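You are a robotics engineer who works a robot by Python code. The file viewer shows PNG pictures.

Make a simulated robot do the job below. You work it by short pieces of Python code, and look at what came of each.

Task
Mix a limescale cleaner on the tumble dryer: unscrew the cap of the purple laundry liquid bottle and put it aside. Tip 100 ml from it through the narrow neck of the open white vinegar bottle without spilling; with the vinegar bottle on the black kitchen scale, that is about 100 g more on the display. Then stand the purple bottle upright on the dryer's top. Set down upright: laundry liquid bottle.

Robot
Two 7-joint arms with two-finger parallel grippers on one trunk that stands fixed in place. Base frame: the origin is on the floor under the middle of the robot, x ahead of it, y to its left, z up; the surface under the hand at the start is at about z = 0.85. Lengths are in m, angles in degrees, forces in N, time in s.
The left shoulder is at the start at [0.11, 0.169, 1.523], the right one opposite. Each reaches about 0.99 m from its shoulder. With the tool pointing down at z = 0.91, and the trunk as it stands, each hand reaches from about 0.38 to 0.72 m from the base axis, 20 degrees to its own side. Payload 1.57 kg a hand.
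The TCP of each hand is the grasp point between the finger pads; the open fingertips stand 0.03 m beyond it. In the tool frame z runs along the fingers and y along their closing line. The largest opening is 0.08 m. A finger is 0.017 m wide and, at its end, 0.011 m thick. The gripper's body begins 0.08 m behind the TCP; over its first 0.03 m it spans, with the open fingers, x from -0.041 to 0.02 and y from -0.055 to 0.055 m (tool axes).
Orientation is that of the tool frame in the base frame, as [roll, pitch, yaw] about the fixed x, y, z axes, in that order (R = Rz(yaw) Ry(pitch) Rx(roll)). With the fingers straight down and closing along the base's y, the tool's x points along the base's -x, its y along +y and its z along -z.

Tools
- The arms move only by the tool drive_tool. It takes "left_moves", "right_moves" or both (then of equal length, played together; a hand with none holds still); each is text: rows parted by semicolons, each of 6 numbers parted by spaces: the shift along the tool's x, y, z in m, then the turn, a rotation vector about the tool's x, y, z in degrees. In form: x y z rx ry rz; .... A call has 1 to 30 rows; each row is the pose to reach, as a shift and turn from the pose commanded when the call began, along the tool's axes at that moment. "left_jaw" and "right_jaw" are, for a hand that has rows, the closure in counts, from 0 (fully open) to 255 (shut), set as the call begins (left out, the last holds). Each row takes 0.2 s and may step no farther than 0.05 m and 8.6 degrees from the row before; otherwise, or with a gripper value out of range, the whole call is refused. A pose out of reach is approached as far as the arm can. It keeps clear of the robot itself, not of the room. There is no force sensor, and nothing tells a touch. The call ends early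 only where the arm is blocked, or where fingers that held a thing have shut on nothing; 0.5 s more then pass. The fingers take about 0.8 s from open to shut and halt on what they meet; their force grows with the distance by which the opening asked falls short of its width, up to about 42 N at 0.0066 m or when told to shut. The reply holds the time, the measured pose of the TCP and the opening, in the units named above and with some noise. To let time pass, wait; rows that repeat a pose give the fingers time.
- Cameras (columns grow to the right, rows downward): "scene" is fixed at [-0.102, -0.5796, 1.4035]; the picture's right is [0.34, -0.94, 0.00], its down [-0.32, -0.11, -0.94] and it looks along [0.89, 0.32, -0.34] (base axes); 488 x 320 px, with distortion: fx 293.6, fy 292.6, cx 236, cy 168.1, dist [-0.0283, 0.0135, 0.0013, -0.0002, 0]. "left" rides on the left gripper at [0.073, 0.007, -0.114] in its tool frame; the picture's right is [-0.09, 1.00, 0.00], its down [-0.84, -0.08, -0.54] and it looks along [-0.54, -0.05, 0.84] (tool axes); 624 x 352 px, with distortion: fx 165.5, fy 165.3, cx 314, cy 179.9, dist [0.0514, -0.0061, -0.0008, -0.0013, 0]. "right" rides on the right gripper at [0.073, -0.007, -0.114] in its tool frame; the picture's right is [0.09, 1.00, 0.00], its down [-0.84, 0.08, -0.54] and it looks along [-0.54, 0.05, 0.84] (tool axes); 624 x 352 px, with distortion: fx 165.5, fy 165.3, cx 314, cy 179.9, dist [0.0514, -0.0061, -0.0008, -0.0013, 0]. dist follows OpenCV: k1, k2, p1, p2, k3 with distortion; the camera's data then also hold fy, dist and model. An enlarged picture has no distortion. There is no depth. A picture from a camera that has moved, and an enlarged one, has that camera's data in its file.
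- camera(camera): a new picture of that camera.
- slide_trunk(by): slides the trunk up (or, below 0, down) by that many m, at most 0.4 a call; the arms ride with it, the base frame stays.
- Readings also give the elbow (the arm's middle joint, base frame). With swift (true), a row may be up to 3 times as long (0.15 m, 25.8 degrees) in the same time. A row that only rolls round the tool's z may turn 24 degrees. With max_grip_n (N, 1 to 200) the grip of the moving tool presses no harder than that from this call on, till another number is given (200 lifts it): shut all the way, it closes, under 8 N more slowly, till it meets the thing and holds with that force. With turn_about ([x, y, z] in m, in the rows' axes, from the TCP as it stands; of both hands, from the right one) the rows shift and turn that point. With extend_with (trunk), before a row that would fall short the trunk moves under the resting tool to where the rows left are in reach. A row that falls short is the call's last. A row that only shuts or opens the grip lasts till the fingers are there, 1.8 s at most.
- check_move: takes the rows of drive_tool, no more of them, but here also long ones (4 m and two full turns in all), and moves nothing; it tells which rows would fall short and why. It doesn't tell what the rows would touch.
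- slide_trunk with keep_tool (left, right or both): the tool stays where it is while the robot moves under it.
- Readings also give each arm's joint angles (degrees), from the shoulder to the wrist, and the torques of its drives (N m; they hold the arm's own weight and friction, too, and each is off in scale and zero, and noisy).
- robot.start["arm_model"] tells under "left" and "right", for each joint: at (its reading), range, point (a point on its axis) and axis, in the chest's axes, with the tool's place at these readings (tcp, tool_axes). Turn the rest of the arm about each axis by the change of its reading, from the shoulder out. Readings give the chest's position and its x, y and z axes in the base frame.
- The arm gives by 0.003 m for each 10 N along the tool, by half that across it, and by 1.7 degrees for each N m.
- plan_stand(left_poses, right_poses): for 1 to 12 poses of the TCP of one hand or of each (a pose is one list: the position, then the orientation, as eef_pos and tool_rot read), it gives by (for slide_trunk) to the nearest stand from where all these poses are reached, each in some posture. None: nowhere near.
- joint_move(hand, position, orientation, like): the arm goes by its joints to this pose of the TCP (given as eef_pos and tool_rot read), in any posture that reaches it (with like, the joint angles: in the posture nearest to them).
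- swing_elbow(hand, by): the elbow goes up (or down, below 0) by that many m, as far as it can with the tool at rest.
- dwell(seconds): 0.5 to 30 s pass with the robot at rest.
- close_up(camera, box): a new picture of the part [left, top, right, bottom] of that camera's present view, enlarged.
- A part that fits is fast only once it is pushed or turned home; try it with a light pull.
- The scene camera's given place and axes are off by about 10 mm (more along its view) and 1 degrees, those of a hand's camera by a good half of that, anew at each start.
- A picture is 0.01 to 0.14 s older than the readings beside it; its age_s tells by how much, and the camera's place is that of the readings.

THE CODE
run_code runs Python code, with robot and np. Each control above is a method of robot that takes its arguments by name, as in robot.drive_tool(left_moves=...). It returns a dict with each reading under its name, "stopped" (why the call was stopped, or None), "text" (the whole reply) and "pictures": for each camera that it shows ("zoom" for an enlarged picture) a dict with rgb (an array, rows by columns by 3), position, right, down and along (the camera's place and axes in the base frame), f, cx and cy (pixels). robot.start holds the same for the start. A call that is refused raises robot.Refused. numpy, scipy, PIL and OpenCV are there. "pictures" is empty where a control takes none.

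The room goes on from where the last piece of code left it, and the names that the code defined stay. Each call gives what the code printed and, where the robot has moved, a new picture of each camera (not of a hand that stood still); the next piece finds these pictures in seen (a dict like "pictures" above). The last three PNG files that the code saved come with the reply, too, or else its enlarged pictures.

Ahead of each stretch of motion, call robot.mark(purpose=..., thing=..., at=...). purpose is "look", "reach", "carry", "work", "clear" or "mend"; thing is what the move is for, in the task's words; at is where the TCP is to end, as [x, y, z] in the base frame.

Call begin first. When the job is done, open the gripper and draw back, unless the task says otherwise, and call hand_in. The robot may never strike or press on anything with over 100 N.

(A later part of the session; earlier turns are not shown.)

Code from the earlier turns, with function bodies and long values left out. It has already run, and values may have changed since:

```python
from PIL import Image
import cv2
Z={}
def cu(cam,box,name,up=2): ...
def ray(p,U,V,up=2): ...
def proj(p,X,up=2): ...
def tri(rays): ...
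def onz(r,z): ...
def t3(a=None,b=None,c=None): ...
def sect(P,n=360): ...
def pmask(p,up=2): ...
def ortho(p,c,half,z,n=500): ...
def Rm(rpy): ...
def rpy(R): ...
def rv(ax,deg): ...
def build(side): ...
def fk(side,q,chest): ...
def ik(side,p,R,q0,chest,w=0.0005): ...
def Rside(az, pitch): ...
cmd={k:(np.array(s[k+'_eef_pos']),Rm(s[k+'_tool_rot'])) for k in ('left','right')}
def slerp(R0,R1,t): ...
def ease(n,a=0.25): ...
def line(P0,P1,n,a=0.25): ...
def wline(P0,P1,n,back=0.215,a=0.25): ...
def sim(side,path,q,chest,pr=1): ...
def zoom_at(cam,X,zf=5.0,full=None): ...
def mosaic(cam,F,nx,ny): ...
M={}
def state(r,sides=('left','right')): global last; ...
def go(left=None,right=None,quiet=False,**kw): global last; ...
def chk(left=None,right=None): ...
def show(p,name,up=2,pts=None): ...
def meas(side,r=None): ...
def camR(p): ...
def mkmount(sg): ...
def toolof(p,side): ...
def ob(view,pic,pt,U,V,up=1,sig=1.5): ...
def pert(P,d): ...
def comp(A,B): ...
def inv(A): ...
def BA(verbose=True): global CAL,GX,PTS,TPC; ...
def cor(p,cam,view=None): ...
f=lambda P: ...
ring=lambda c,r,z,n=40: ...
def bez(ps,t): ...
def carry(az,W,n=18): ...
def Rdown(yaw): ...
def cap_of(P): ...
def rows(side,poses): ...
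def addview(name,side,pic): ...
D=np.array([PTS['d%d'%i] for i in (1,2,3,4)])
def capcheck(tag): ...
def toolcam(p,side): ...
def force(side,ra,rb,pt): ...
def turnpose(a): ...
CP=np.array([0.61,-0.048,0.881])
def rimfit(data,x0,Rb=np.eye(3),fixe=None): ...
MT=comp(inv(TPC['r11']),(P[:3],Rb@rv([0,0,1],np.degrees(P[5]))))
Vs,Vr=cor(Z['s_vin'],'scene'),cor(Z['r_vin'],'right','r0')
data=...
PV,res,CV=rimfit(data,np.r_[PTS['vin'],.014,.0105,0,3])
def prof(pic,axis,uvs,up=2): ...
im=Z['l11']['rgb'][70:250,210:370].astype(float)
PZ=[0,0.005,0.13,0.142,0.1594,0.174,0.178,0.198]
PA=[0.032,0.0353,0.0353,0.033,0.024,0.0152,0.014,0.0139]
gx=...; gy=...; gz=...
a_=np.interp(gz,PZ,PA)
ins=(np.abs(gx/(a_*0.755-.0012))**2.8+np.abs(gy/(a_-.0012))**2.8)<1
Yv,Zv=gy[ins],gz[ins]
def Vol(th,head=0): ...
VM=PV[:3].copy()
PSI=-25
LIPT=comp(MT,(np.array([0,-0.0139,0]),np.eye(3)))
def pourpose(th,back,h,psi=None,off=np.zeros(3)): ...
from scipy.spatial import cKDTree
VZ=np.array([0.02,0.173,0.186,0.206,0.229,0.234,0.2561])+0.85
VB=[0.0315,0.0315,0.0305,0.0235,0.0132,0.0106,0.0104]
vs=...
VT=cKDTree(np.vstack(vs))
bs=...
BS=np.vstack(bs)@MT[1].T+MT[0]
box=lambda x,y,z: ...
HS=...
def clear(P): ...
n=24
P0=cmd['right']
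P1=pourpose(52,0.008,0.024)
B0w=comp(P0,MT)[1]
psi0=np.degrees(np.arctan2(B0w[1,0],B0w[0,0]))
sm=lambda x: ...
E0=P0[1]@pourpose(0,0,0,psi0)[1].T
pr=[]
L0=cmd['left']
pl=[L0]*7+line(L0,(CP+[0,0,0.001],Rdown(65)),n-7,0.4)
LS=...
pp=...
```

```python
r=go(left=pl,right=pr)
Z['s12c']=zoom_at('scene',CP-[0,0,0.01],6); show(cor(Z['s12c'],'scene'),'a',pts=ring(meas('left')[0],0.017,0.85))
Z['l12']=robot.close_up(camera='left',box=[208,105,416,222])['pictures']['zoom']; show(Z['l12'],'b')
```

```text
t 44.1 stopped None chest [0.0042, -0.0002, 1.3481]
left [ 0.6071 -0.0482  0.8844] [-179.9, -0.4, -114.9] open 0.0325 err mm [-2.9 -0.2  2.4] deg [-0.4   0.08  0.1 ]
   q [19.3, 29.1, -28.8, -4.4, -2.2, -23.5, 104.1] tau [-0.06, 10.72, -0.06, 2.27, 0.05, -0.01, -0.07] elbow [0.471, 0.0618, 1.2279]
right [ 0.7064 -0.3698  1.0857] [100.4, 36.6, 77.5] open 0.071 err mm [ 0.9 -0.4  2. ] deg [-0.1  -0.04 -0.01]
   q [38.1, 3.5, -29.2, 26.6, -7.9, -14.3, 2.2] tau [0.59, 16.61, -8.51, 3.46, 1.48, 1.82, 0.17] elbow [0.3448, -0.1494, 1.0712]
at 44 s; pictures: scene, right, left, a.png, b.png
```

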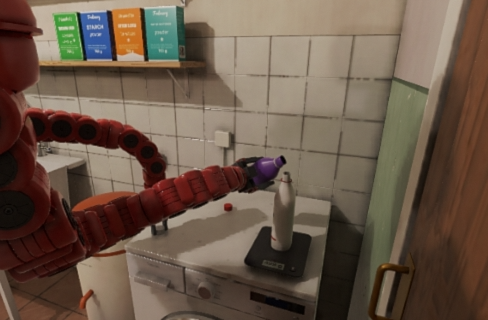

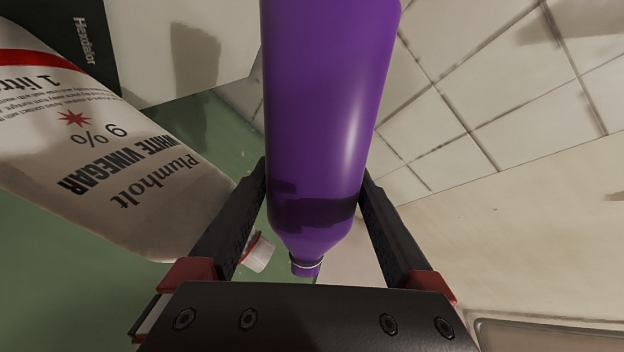

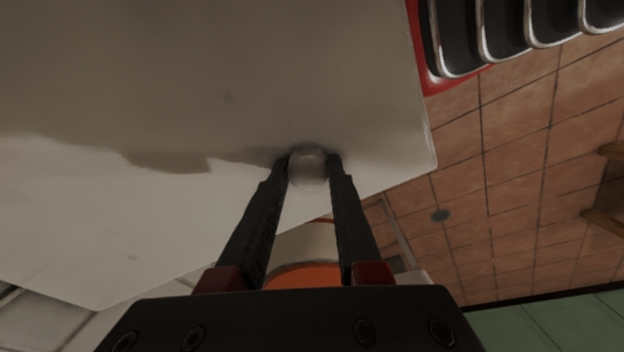

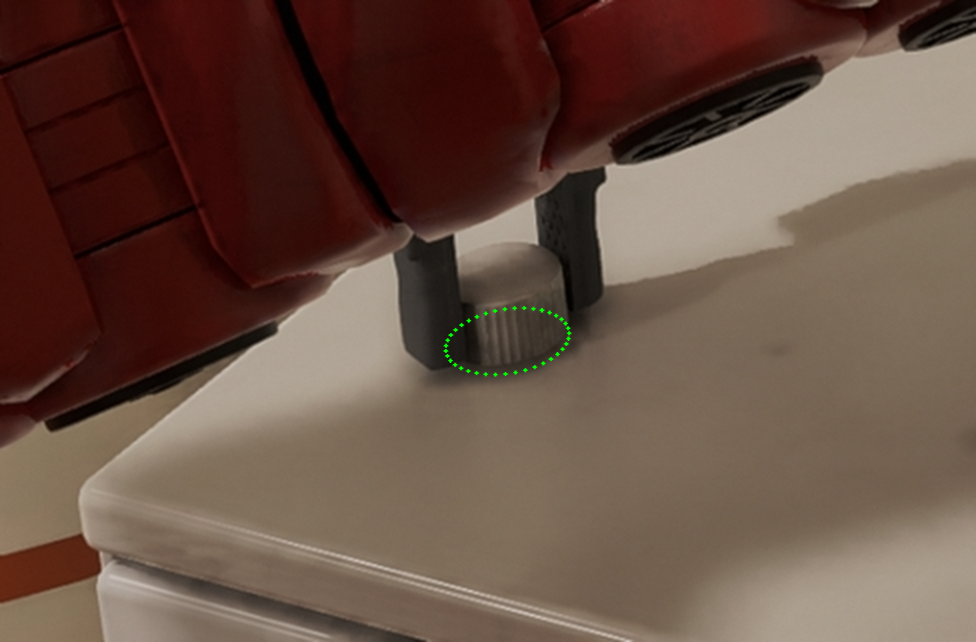

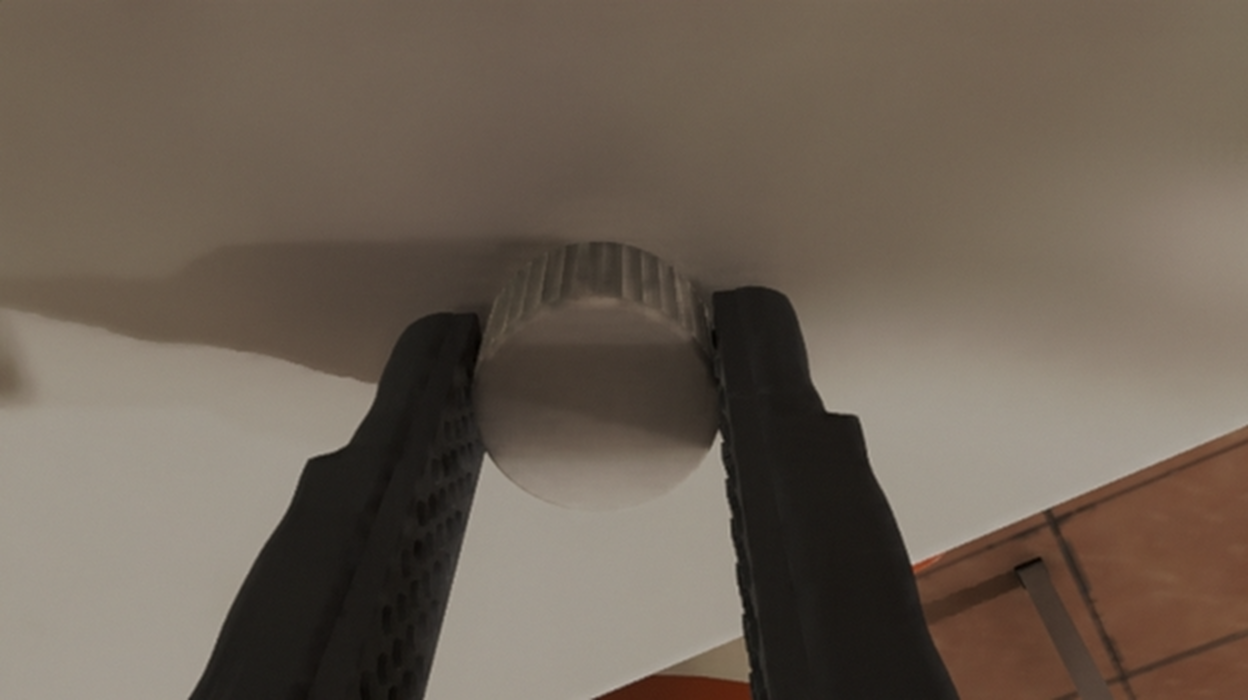

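```python
P0=cmd['left']
r=go(left=line(P0,(P0[0]+[0,0,-0.0028],P0[1]),2))
LH=np.array([0.61,0.03,1.12])
robot.mark(purpose='clear',thing='cap of the purple laundry liquid bottle',at=[float(v) for v in LH])
r=go(left=[cmd['left']],left_jaw=0)
P0=cmd['left']; n=15
path=[(bez([P0[0],P0[0]+[0,0,0.16],LH],t),Rdown(65-90*sm(((i+1)/n-0.13)/0.87)*0.8)) for i,t in enumerate(ease(n))]
k=chk(left=path); print(k)
if 'every' in k: r=go(left=path,quiet=True); state(r)
RIM=np.c_[sect([0,0,0.0106,0.0139,0,2.8],36),np.zeros(36)]@MT[1].T+MT[0]
def pourview(tag,left=False):
    a=robot.close_up(camera='right',box=[222,222,326,280])['pictures']['zoom']; b=zoom_at('scene',VM+[0,0.005,0.005],6)
    Z['r'+tag]=a; Z['s'+tag]=b
    t=toolof(a,'right'); m=meas('right'); T=((t[0]+m[0])/2,slerp(t[1],m[1],.5)); TPC['r'+tag]=T
    pts=np.vstack([RIM@T[1].T+T[0],CV[::40]])
    show(cor(a,'right','r'+tag),'a',pts=pts); show(cor(b,'scene'),'b',pts=pts)
    L=comp(T,LIPT); print('lip rel (side, back, up) mm',np.round(rv([0,0,1],-PSI)@(L[0]-VM)*1e3,1),'tilt',np.degrees(np.arccos(L[1][2,2])))
pourview('13')
```

```text
t 44.8 stopped None chest [0.0037, -0.0001, 1.3482]
left [ 0.6073 -0.0474  0.883 ] [-180.0, -0.3, -114.7] open 0.0325 err mm [-2.7  0.6  3.8] deg [-0.27  0.13  0.3 ]
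   q [18.7, 28.9, -28.4, -4.3, -2.6, -23.6, 104.1] tau [-0.1, 7.2, -1.06, -0.03, 0.21, 0.64, -0.07] elbow [0.4725, 0.0599, 1.2277]
t 46.0 stopped None chest [0.004, -0.0002, 1.3481]
left [ 0.6089 -0.0482  0.8807] [179.8, -0.2, -114.9] open 0.08 err mm [-1.1 -0.2  1.5] deg [-0.1   0.27  0.1 ]
   q [18.0, 28.8, -27.9, -4.3, -3.0, -23.6, 103.9] tau [0.08, 11.07, -0.32, 2.37, 0.05, 0.02, -0.05] elbow [0.473, 0.0605, 1.2301]
left hand would fall short: row 8, 9, 10, 11, 12, 13, 14, 15 (row 8: joint 2, 3 at its end (1 is at the shoulder); short by 0.008 m and 3.0 degrees; no clear posture reaches the last pose from here; it does with the tool turned by [-9.0, 12.0, 0.0] degrees about the base axes; with extend_with the robot looks for a place from which the rows are in reach)
lip rel (side, back, up) mm [-0.   8.  26.5] tilt 52.04181730965588
at 46 s; pictures: scene, left, a.png, b.png
```

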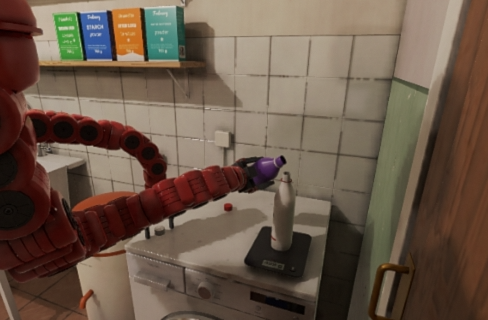

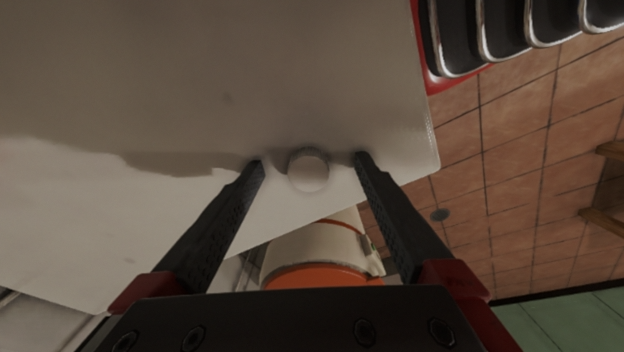

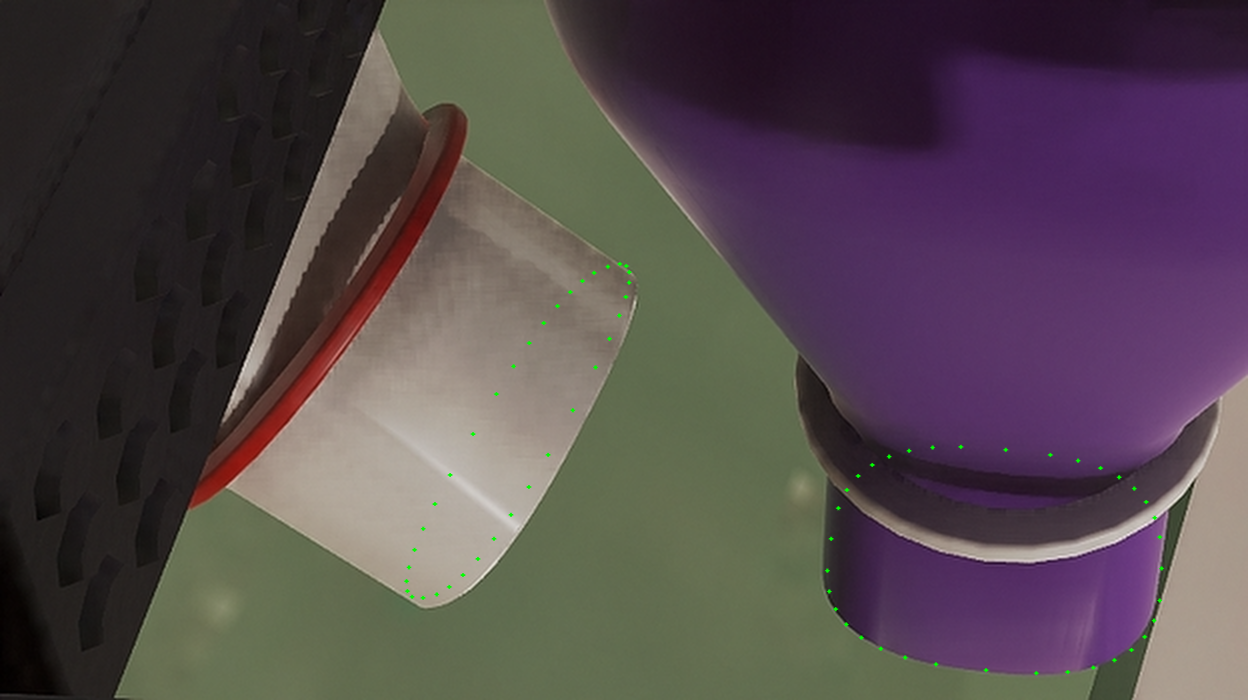

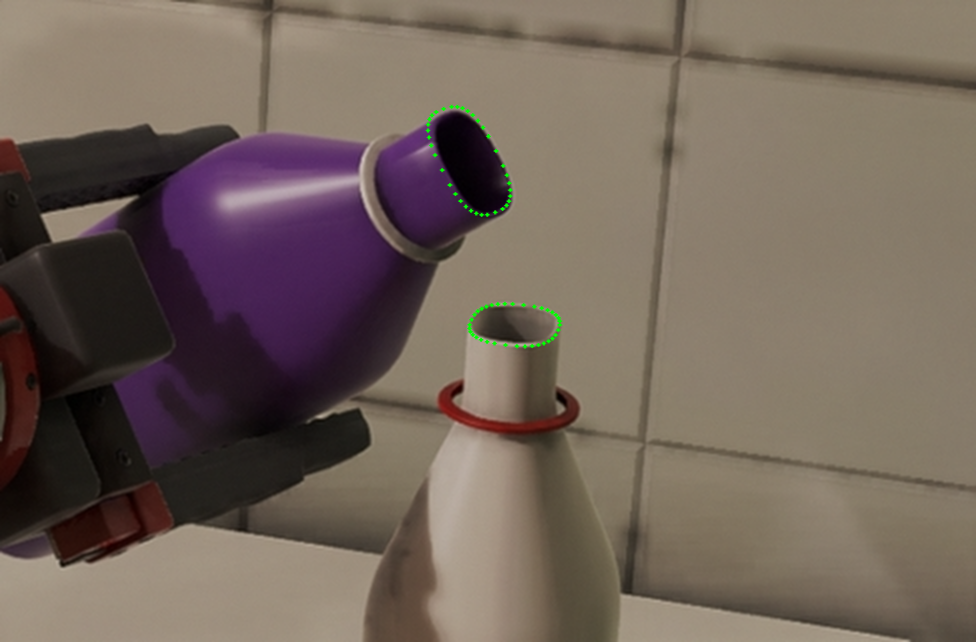

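```python
LH=np.array([0.655,0.04,1.09]); P0=cmd['left']; n=15
pl=[(bez([P0[0],P0[0]+[0,0,0.13],LH],t),Rdown(65-65*sm(((i+1)/n-0.13)/0.87))) for i,t in enumerate(ease(n))]
OFF=np.array([0,0,-0.001])
pr=[pourpose(52+22*t,0.008-0.004*t,0.024-0.017*t,off=OFF*t) for t in ease(n,0.4)]
k=chk(left=pl,right=pr); print(k)
if 'every' in k:
    robot.mark(purpose='work',thing='purple laundry liquid bottle',at=[float(v) for v in pourpose(88,0.004,0.004)[0]])
    r=go(left=pl,right=pr)
    pourview('14')
    Z['d']=zoom_at('scene',D.mean(0)+[0.05,0,0],5); show(Z['d'],'c',1)
```

```text
every row is in reach
t 49.5 stopped None chest [0.0046, -0.0012, 1.3464]
left [0.6536 0.0412 1.0922] [-179.6, 0.0, 180.0] open 0.08 err mm [-1.4  1.2  2.2] deg [-0.4  0.  -0. ]
   q [33.9, 33.2, -30.8, 3.9, 9.1, -36.5, 30.4] tau [-0.04, 10.21, 1.51, 2.58, 0.1, -0.05, -0.07] elbow [0.4804, 0.1438, 1.3343]
right [ 0.7094 -0.3614  1.099 ] [95.6, 15.1, 75.5] open 0.071 err mm [ 0.7  1.3 -0.8] deg [-0.17 -0.    0.09]
   q [37.5, 3.7, -27.7, 26.9, -1.0, -14.9, 21.5] tau [-0.2, 16.47, -8.15, 3.76, 1.63, 1.82, 0.27] elbow [0.3418, -0.1555, 1.0699]
lip rel (side, back, up) mm [-0.3  5.1  5.6] tilt 73.93916415399794
at 49 s; pictures: scene, right, left, a.png, b.png, c.png
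```

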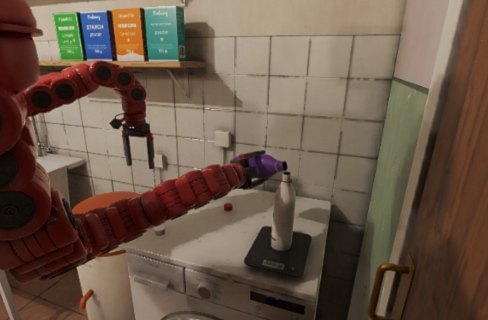

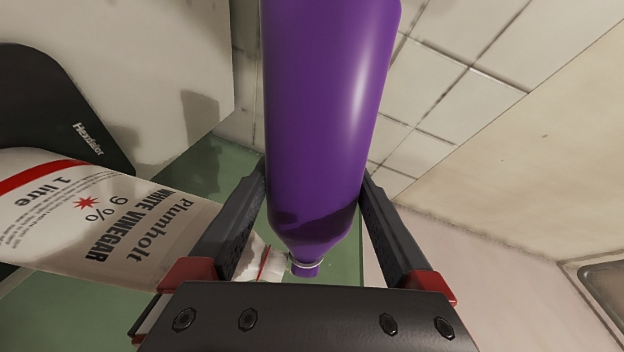

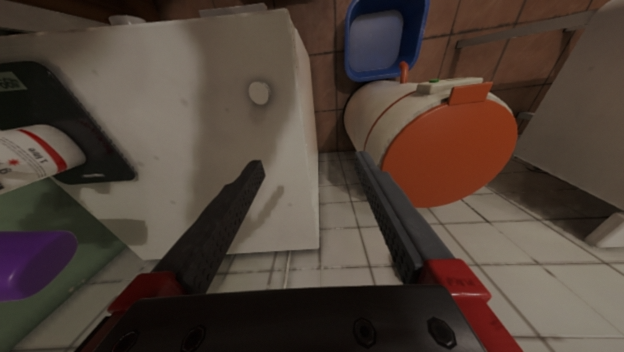

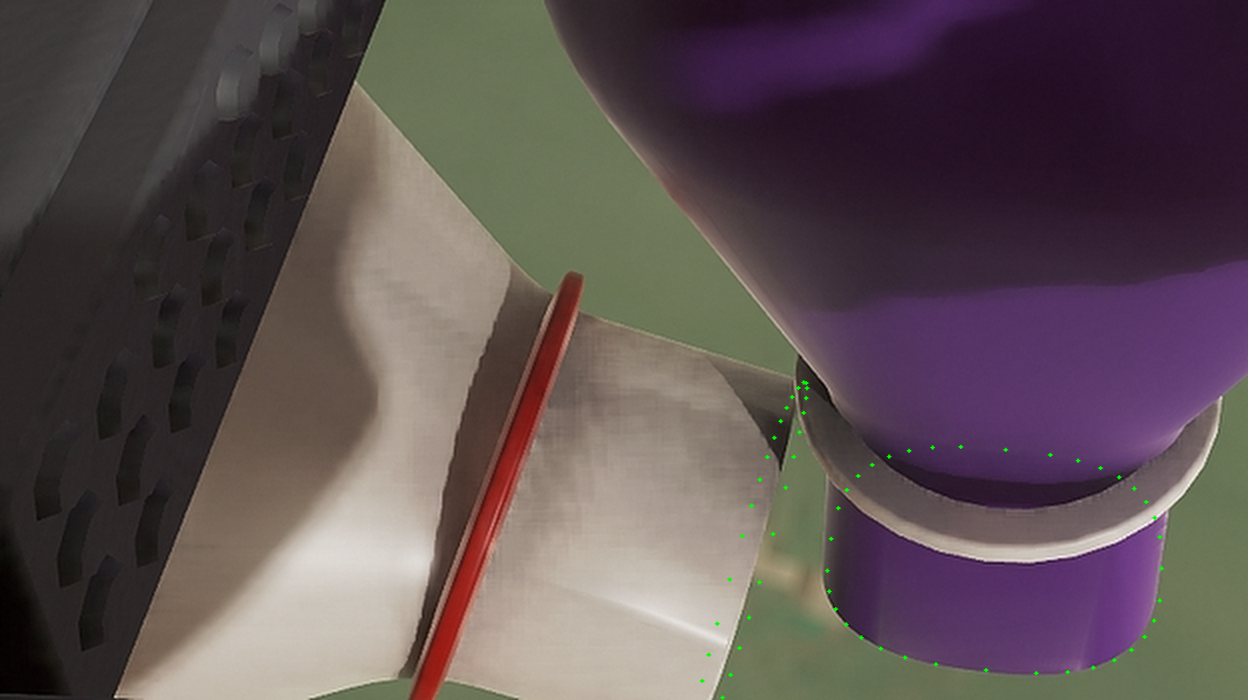

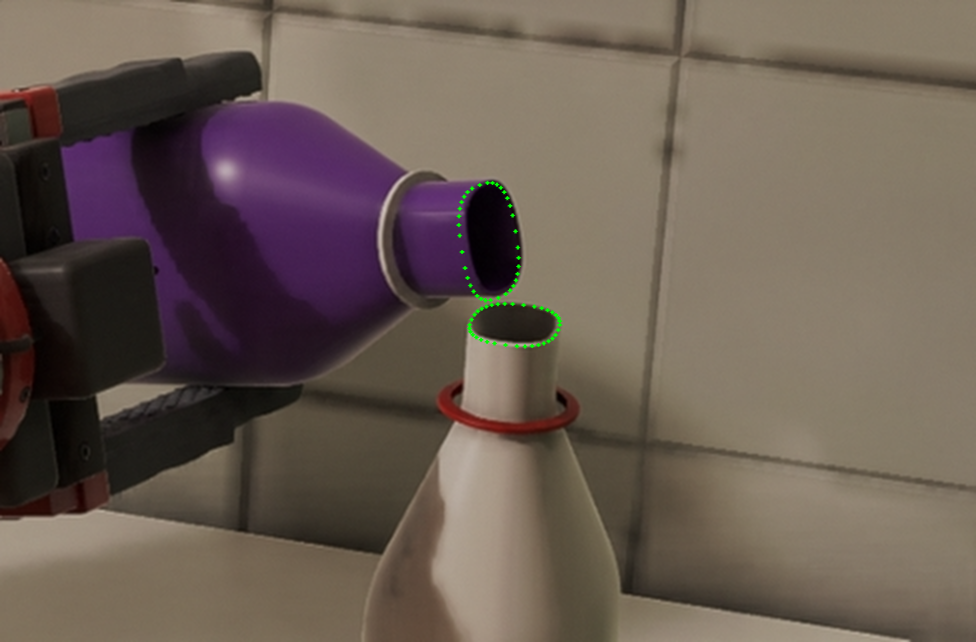

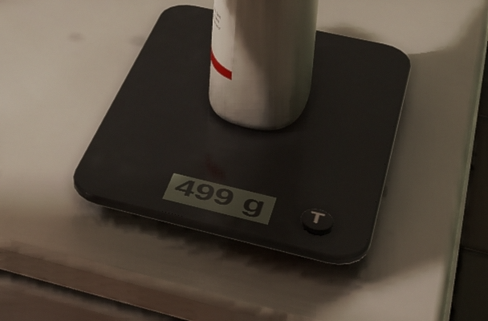

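```python
SF=robot.camera(camera='scene')['pictures']['scene']
def disp():
    p=cor(zoom_at('scene',D.mean(0)+[0.05,0,0],5,SF),'scene'); Z['d']=p
    H=cv2.getPerspectiveTransform(proj(p,np.array([PTS['d%d'%i] for i in (1,2,3,4)]),1).astype(np.float32),np.float32([[0,0],[200,0],[200,80],[0,80]]))
    return cv2.warpPerspective(p['rgb'],H,(200,80),flags=cv2.INTER_CUBIC)
CUR=np.array([74,0.004,0.006])
def tip(th,back,h,n,a=0.2):
    global CUR
    T=np.array([th,back,h]); path=[pourpose(*(CUR+(T-CUR)*t)) for t in ease(n,a)]; CUR=T
    return go(right=path)
r=tip(80,0.003,0.0048,12)
pourview('15'); d=disp(); show(Z['d'],'c',1)
```

```text
t 52.3 stopped None chest [0.0046, -0.0012, 1.3464]
right [ 0.7091 -0.3635  1.1087] [94.5, 8.9, 75.3] open 0.071 err mm [ 0.5 -0.6  0.3] deg [ 0.12 -0.08  0.12]
   q [39.2, 3.6, -29.8, 26.9, -0.4, -15.1, 23.2] tau [0.26, 16.27, -8.95, 3.28, 1.58, 1.69, 0.26] elbow [0.3457, -0.1549, 1.0749]
lip rel (side, back, up) mm [0.1 2.8 4.8] tilt 80.11205577835038
at 53 s; pictures: scene, right, a.png, b.png, c.png
```

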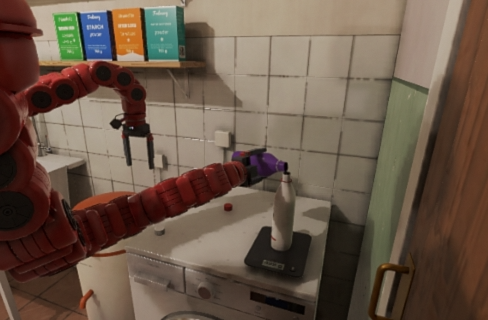

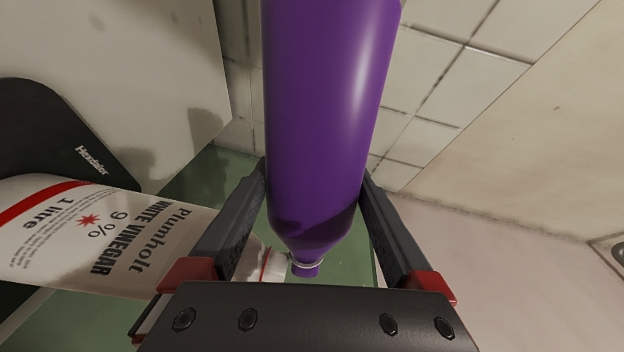

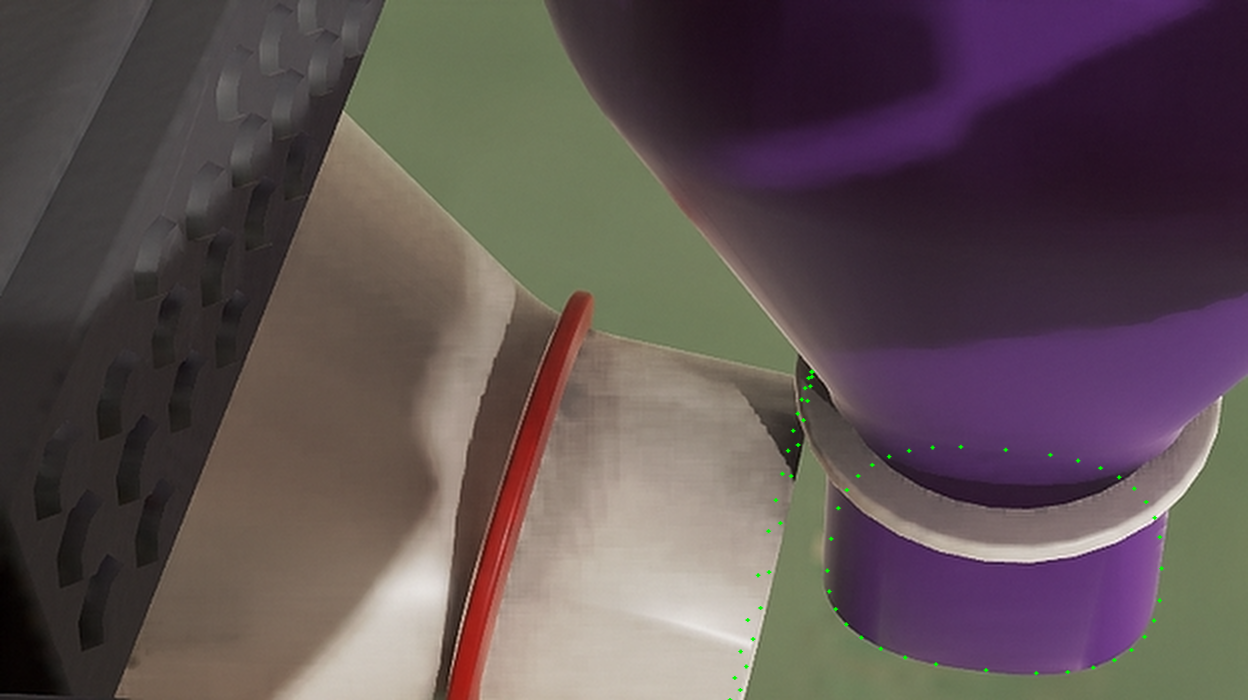

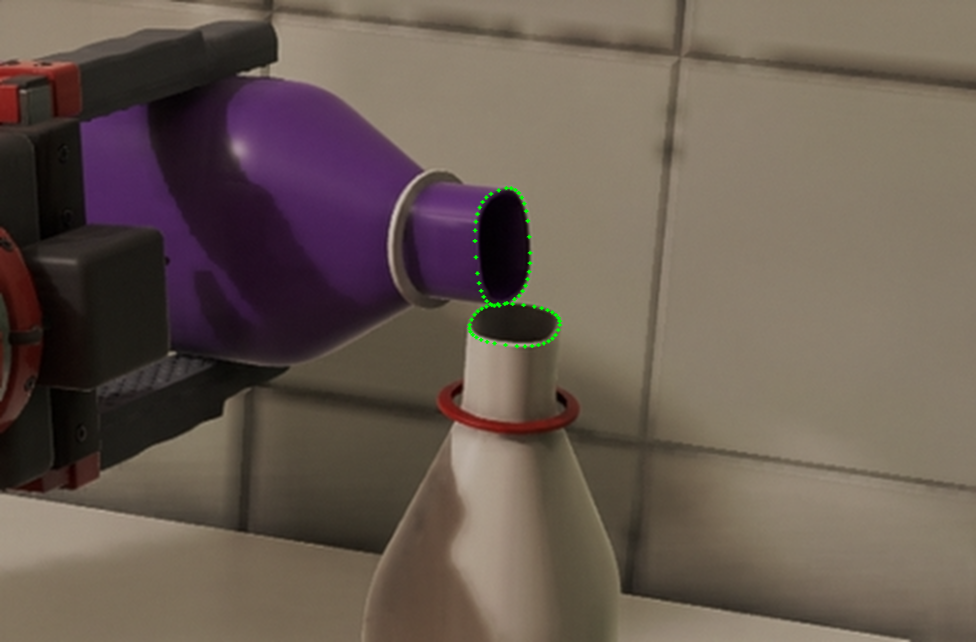

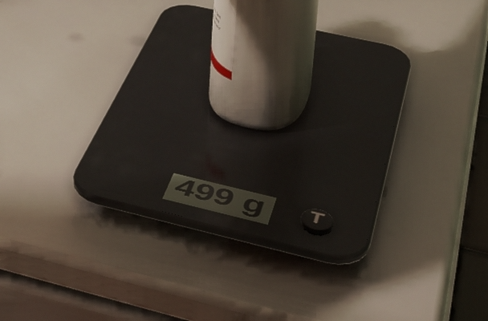

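```python
def quick(tag):
    d=disp()
    a=robot.close_up(camera='right',box=[232,232,336,290])['pictures']['zoom']; b=zoom_at('scene',VM+[0,0.005,0.005],6,SF)
    d2=disp()
    t=toolof(a,'right'); m=meas('right'); T=((t[0]+m[0])/2,slerp(t[1],m[1],.5)); Z['r'+tag]=a; Z['s'+tag]=b
    L=comp(T,LIPT); print('lip rel (side, back, up) mm',np.round(rv([0,0,1],-PSI)@(L[0]-VM)*1e3,1),'tilt',np.degrees(np.arccos(L[1][2,2])))
    im=np.zeros((480,1450,3),np.uint8)
    im[:480,:480]=cv2.resize(b['rgb'][70:230,170:330],None,fx=3,fy=3,interpolation=cv2.INTER_CUBIC)
    im[:480,480:960]=cv2.resize(a['rgb'][90:330,230:470],None,fx=2,fy=2,interpolation=cv2.INTER_CUBIC)
    im[:321,960:1448]=Z['d']['rgb']; im[340:420,970:1170]=d; im[340:420,1200:1400]=d2
    Image.fromarray(im).save('q.png')
r=tip(83,0.0035,0.0045,10); quick('16')
```

```text
t 59.0 stopped None chest [0.0044, -0.0006, 1.3482]
right [ 0.709  -0.3614  1.1132] [94.0, 6.1, 75.2] open 0.071 err mm [0.2 1.  0.2] deg [-0.02 -0.01  0.08]
   q [37.7, 3.9, -28.2, 27.2, 0.2, -15.3, 29.0] tau [0.76, 16.05, -8.48, 3.64, 1.68, 1.79, 0.26] elbow [0.343, -0.1568, 1.0727]
lip rel (side, back, up) mm [0.1 4.  4.5] tilt 83.04816617537722
at 59 s; pictures: scene, right, q.png
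```

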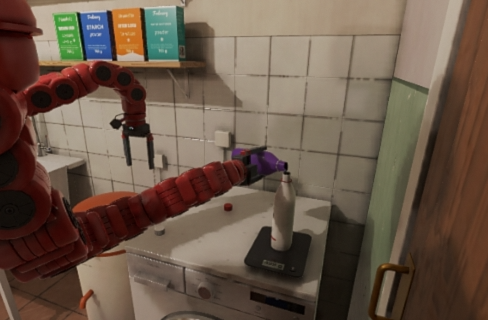

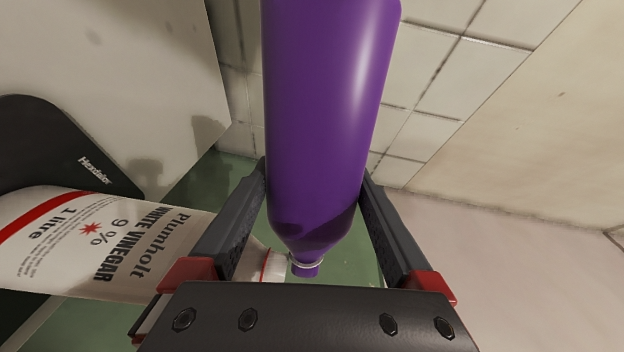

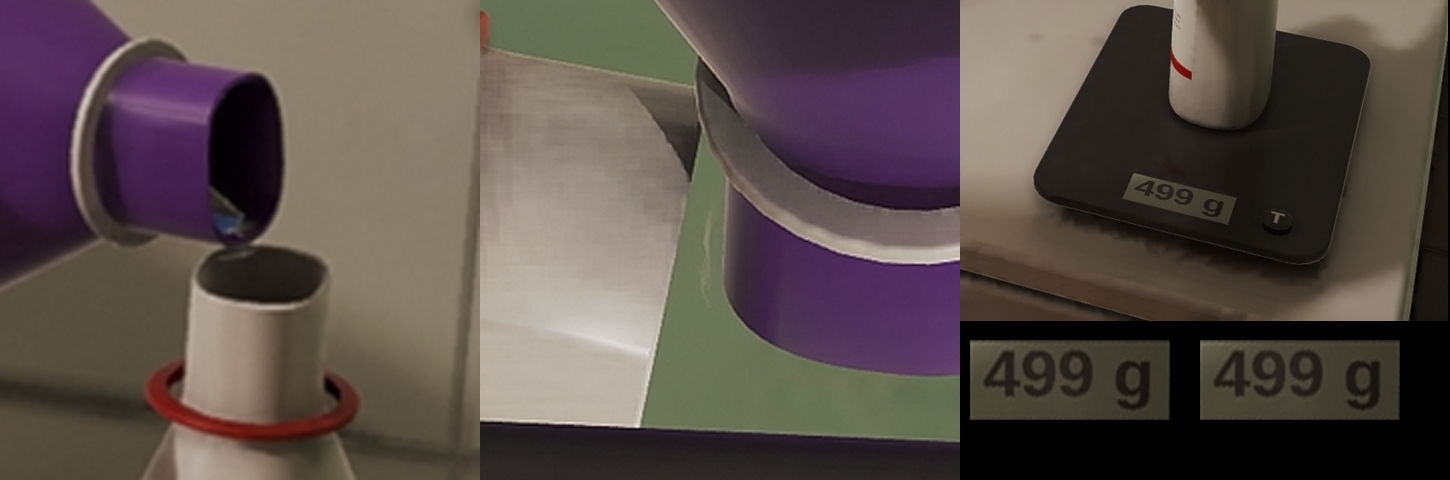

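```python
b=zoom_at('scene',VM+[0,0.005,0.005],6,SF); a=robot.close_up(camera='right',box=[232,232,336,290])['pictures']['zoom']
e=lambda x:cv2.resize(np.clip(x.astype(float)*1.7,0,255).astype(np.uint8),None,fx=6,fy=6,interpolation=cv2.INTER_CUBIC)
Image.fromarray(np.hstack([e(p['rgb'][110:190,215:295]) for p in (Z['s15'],Z['s16'],b)])).save('a.png')
quick('16b')
```

```text
lip rel (side, back, up) mm [0.1 4.  4.5] tilt 83.04755161953625
at 63 s; pictures: a.png, q.png
```

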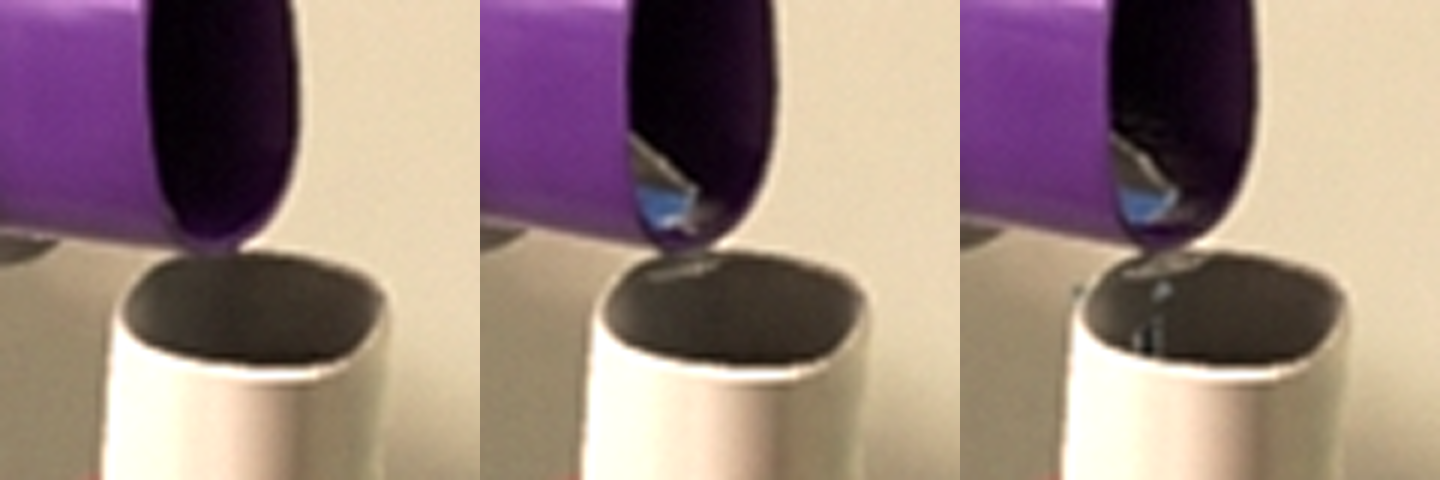

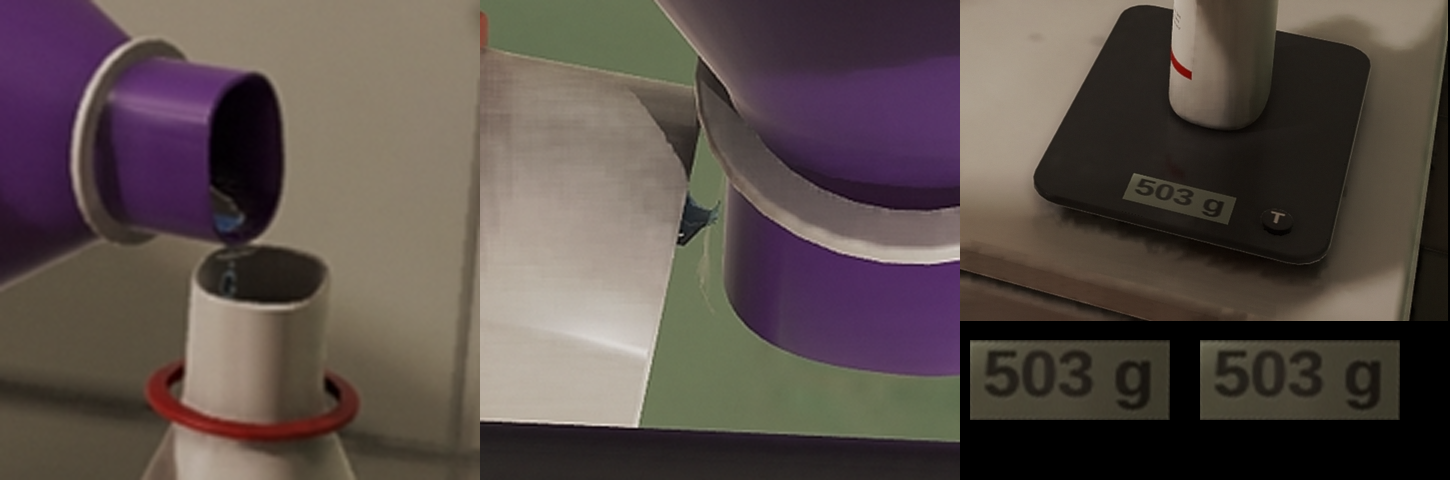

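```python
CUR=np.r_[CUR,0.0]
def tip(th,back,h,side,n,a=0.2,quiet=False,fast=1):
    global CUR
    T=np.array([th,back,h,side]); path=[]
    for t in ease(n,a):
        x=CUR+(T-CUR)*np.array([t]+[min(1,t*fast)]*3); path.append(pourpose(*x[:3],off=rv([0,0,1],PSI)@np.array([x[3],0,0])))
    CUR=T
    return go(right=path,quiet=quiet)
r=tip(85,0.0,0.004,-0.001,8,fast=2); quick('17')
```

```text
t 68.9 stopped None chest [0.0044, -0.0006, 1.3482]
right [ 0.7055 -0.3649  1.1152] [93.8, 3.9, 75.1] open 0.071 err mm [-0.8  0.4 -0.6] deg [0.24 0.08 0.  ]
   q [38.4, 3.7, -28.7, 27.3, 0.8, -15.6, 29.4] tau [0.49, 16.72, -8.76, 4.14, 1.74, 1.68, 0.24] elbow [0.3481, -0.1571, 1.0737]
lip rel (side, back, up) mm [-1.2  0.7  3.1] tilt 85.1749018637641
at 69 s; pictures: scene, q.png
```

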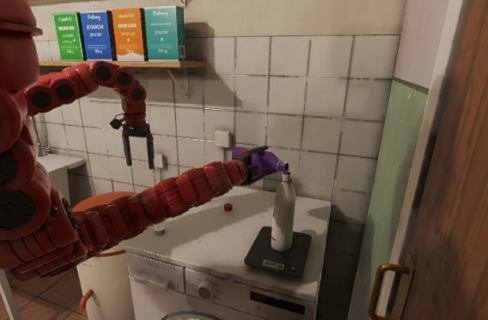

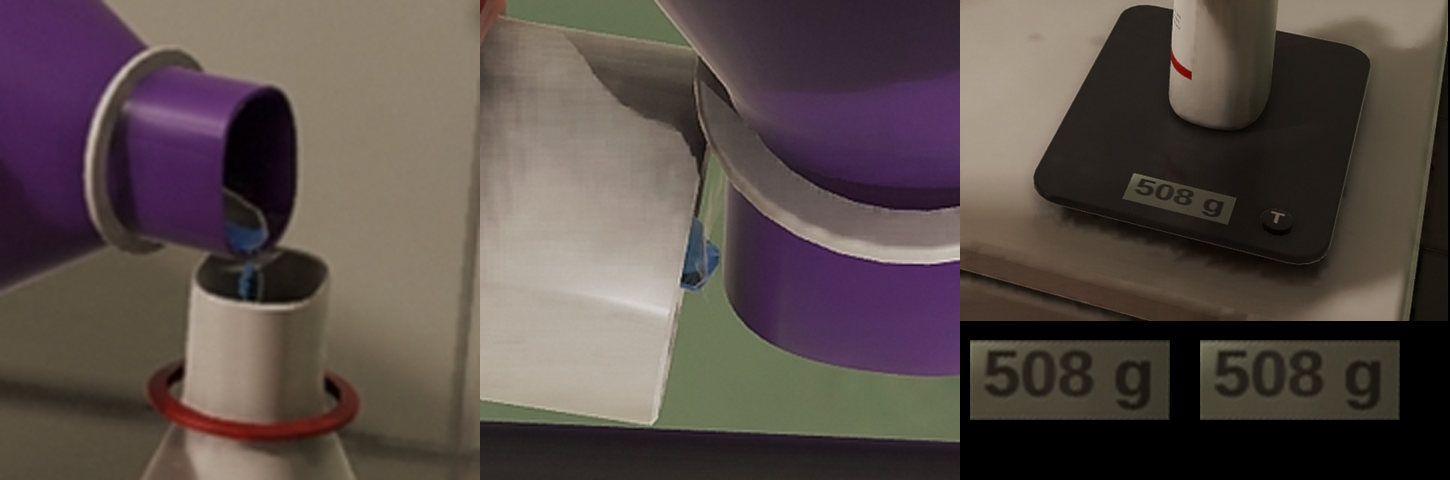

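```python
from PIL import ImageFont, ImageDraw
FONT=None
for nm in ('LiberationSans-Bold.ttf','Arimo-Bold.ttf','DejaVuSans-Bold.ttf'):
    try: FONT=ImageFont.truetype(nm,120); SW=0; break
    except Exception: pass
if FONT is None: FONT=ImageFont.load_default(120); SW=4; nm='default'
print(nm)
def norm(g):
    ys,xs=np.where(g>0.5); g=cv2.resize(g[ys.min():ys.max()+1,xs.min():xs.max()+1].astype(np.float32),(20,28),interpolation=cv2.INTER_AREA)
    g=cv2.GaussianBlur(g,(0,0),1); g-=g.mean(); return g/np.linalg.norm(g)
TM=[]
for i in range(10):
    im=Image.new('L',(160,180)); ImageDraw.Draw(im).text((20,10),str(i),255,font=FONT,stroke_width=SW); TM.append((i,norm(np.array(im)/255)))
def cells(d):
    g=d[...,1].astype(float); out=[]
    for x0 in (13,50,87):
        c=g[5:66,x0:x0+37]; hi,lo=np.percentile(c,85),np.percentile(c,6); c=np.clip((hi-c)/(hi-lo),0,1)
        n,lab,st,_=cv2.connectedComponentsWithStats((c>0.5).astype(np.uint8)); k=1+st[1:,4].argmax()
        out.append(norm(c*cv2.dilate((lab==k).astype(np.uint8),np.ones((3,3)))))
    return out
def ocr(d):
    v=0;cf=[]
    for c in cells(d):
        sc=sorted([((c*t).sum(),i) for i,t in TM],reverse=True); v=v*10+sc[0][1]; cf.append((round(float(sc[0][0]),2),round(float([x for x,i in sc if i!=sc[0][1]][0]),2)))
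    return v,cf
DS=[]
def read():
    d=disp(); DS.append(d); return ocr(d)
print(read())
r=tip(87,0.0005,0.0048,-0.001,10,fast=2); print(read()); quick('18')
Image.fromarray(np.hstack(DS)).save('d.png')
```

```text
default
(525, [(0.87, 0.57), (0.36, 0.27), (0.87, 0.56)])
t 73.5 stopped None chest [0.0045, -0.0007, 1.3482]
right [ 0.7065 -0.3653  1.1203] [93.4, 2.1, 75.1] open 0.071 err mm [ 0.1 -0.2  0.4] deg [0.07 0.07 0.03]
   q [38.9, 3.7, -29.5, 27.3, 0.8, -15.7, 30.0] tau [-0.64, 16.1, -8.75, 3.12, 1.55, 1.54, 0.16] elbow [0.3438, -0.1542, 1.0778]
(527, [(0.9, 0.58), (0.36, 0.28), (0.94, 0.41)])
lip rel (side, back, up) mm [-1.   0.9  4.5] tilt 87.12749321340742
at 74 s; pictures: scene, right, q.png, d.png
```

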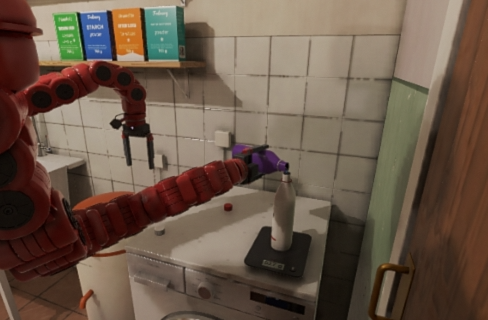

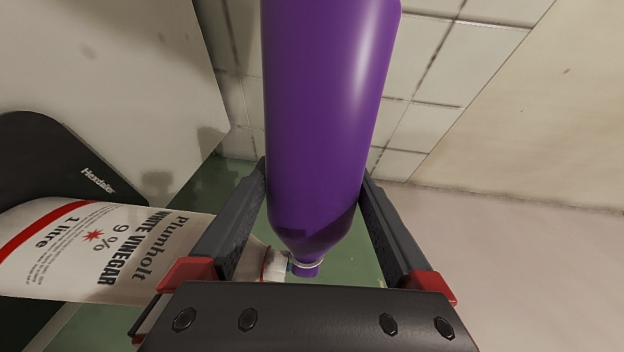

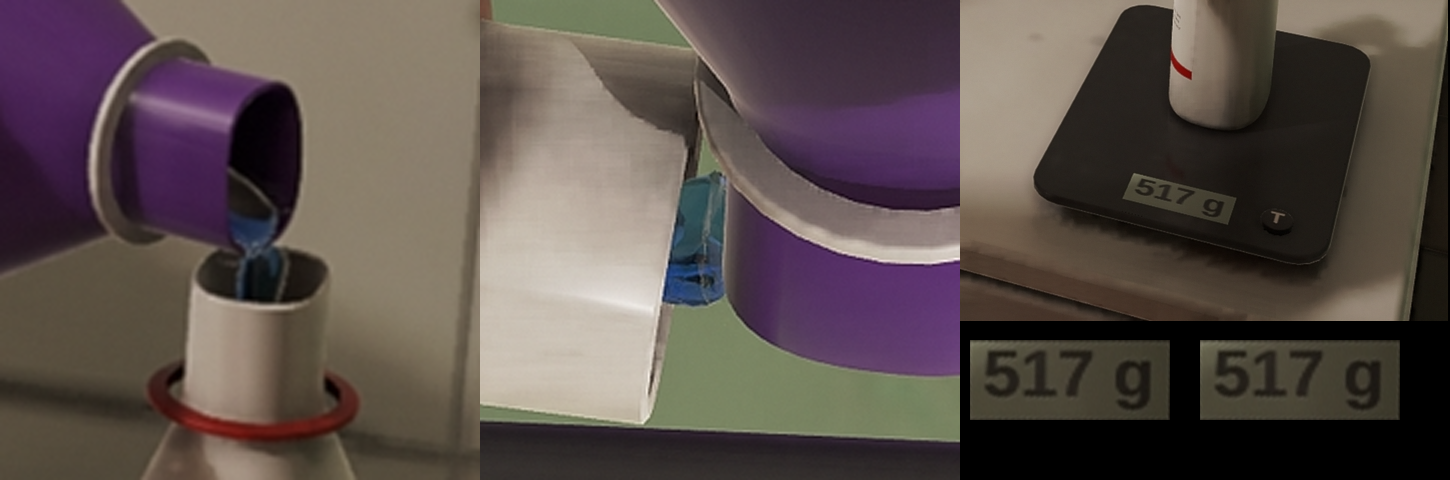

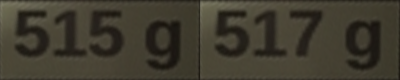

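```python
def learn(d,v):
    for c,ch in zip(cells(d),str(v)): TM.append((int(ch),c))
learn(DS[0],515); learn(DS[1],517)
print(read()); quick('19')
```

```text
(539, [(1.0, 0.59), (0.89, 0.67), (0.89, 0.68)])
lip rel (side, back, up) mm [-1.1  1.2  4.5] tilt 87.11965704917716
at 77 s; pictures: q.png
```

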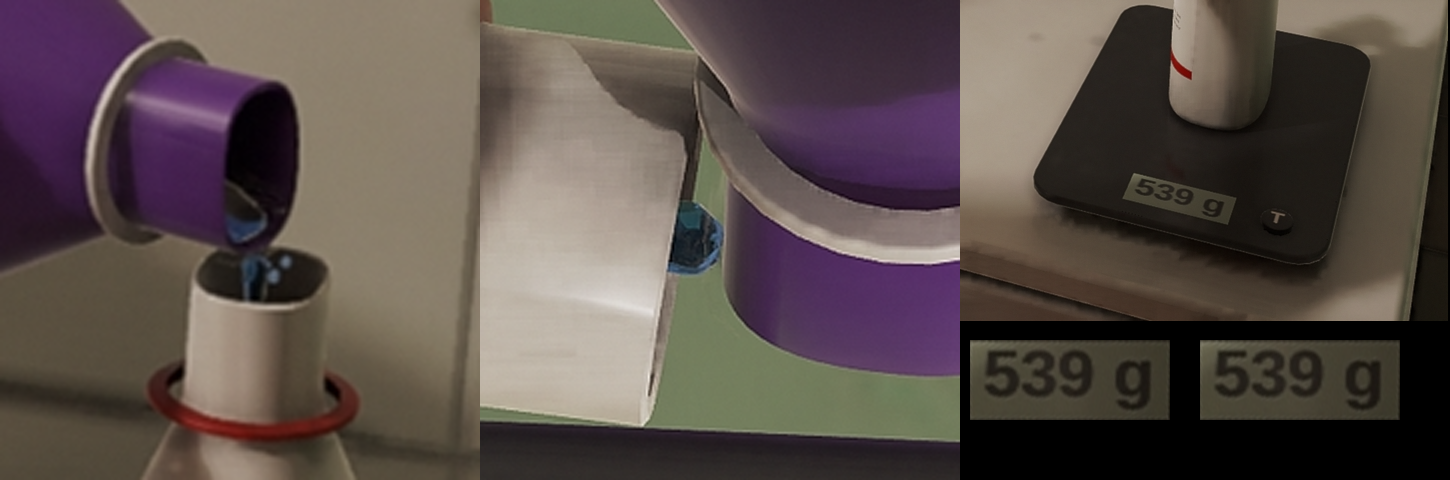

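```python
learn(DS[-1],539)
v,cf=read(); print(v,cf)
th=min(89.8,87+(584-v)/15.5) if 539<=v<=565 else 88.5
print(th)
r=tip(th,0.0008,0.0045,-0.001,18,a=0.1); print(read()); quick('20')
Image.fromarray(np.hstack(DS[-2:])).save('d.png')
```

```text
549 [(1.0, 0.58), (0.95, 0.22), (1.0, 0.69)]
89.25806451612904
t 84.7 stopped None chest [0.0033, -0.0003, 1.3476]
right [ 0.7062 -0.3645  1.1235] [92.9, -0.1, 75.3] open 0.0707 err mm [-0.2  0.7  0.2] deg [ 0.02 -0.02  0.24]
   q [37.3, 4.0, -27.6, 27.6, 1.8, -15.8, 35.2] tau [0.89, 16.51, -7.6, 3.97, 1.54, 1.62, 0.14] elbow [0.3424, -0.1614, 1.0695]
(549, [(1.0, 0.57), (0.95, 0.23), (1.0, 0.68)])
lip rel (side, back, up) mm [-1.1  1.9  4.7] tilt 89.3049407381744
at 85 s; pictures: scene, right, q.png, d.png
```

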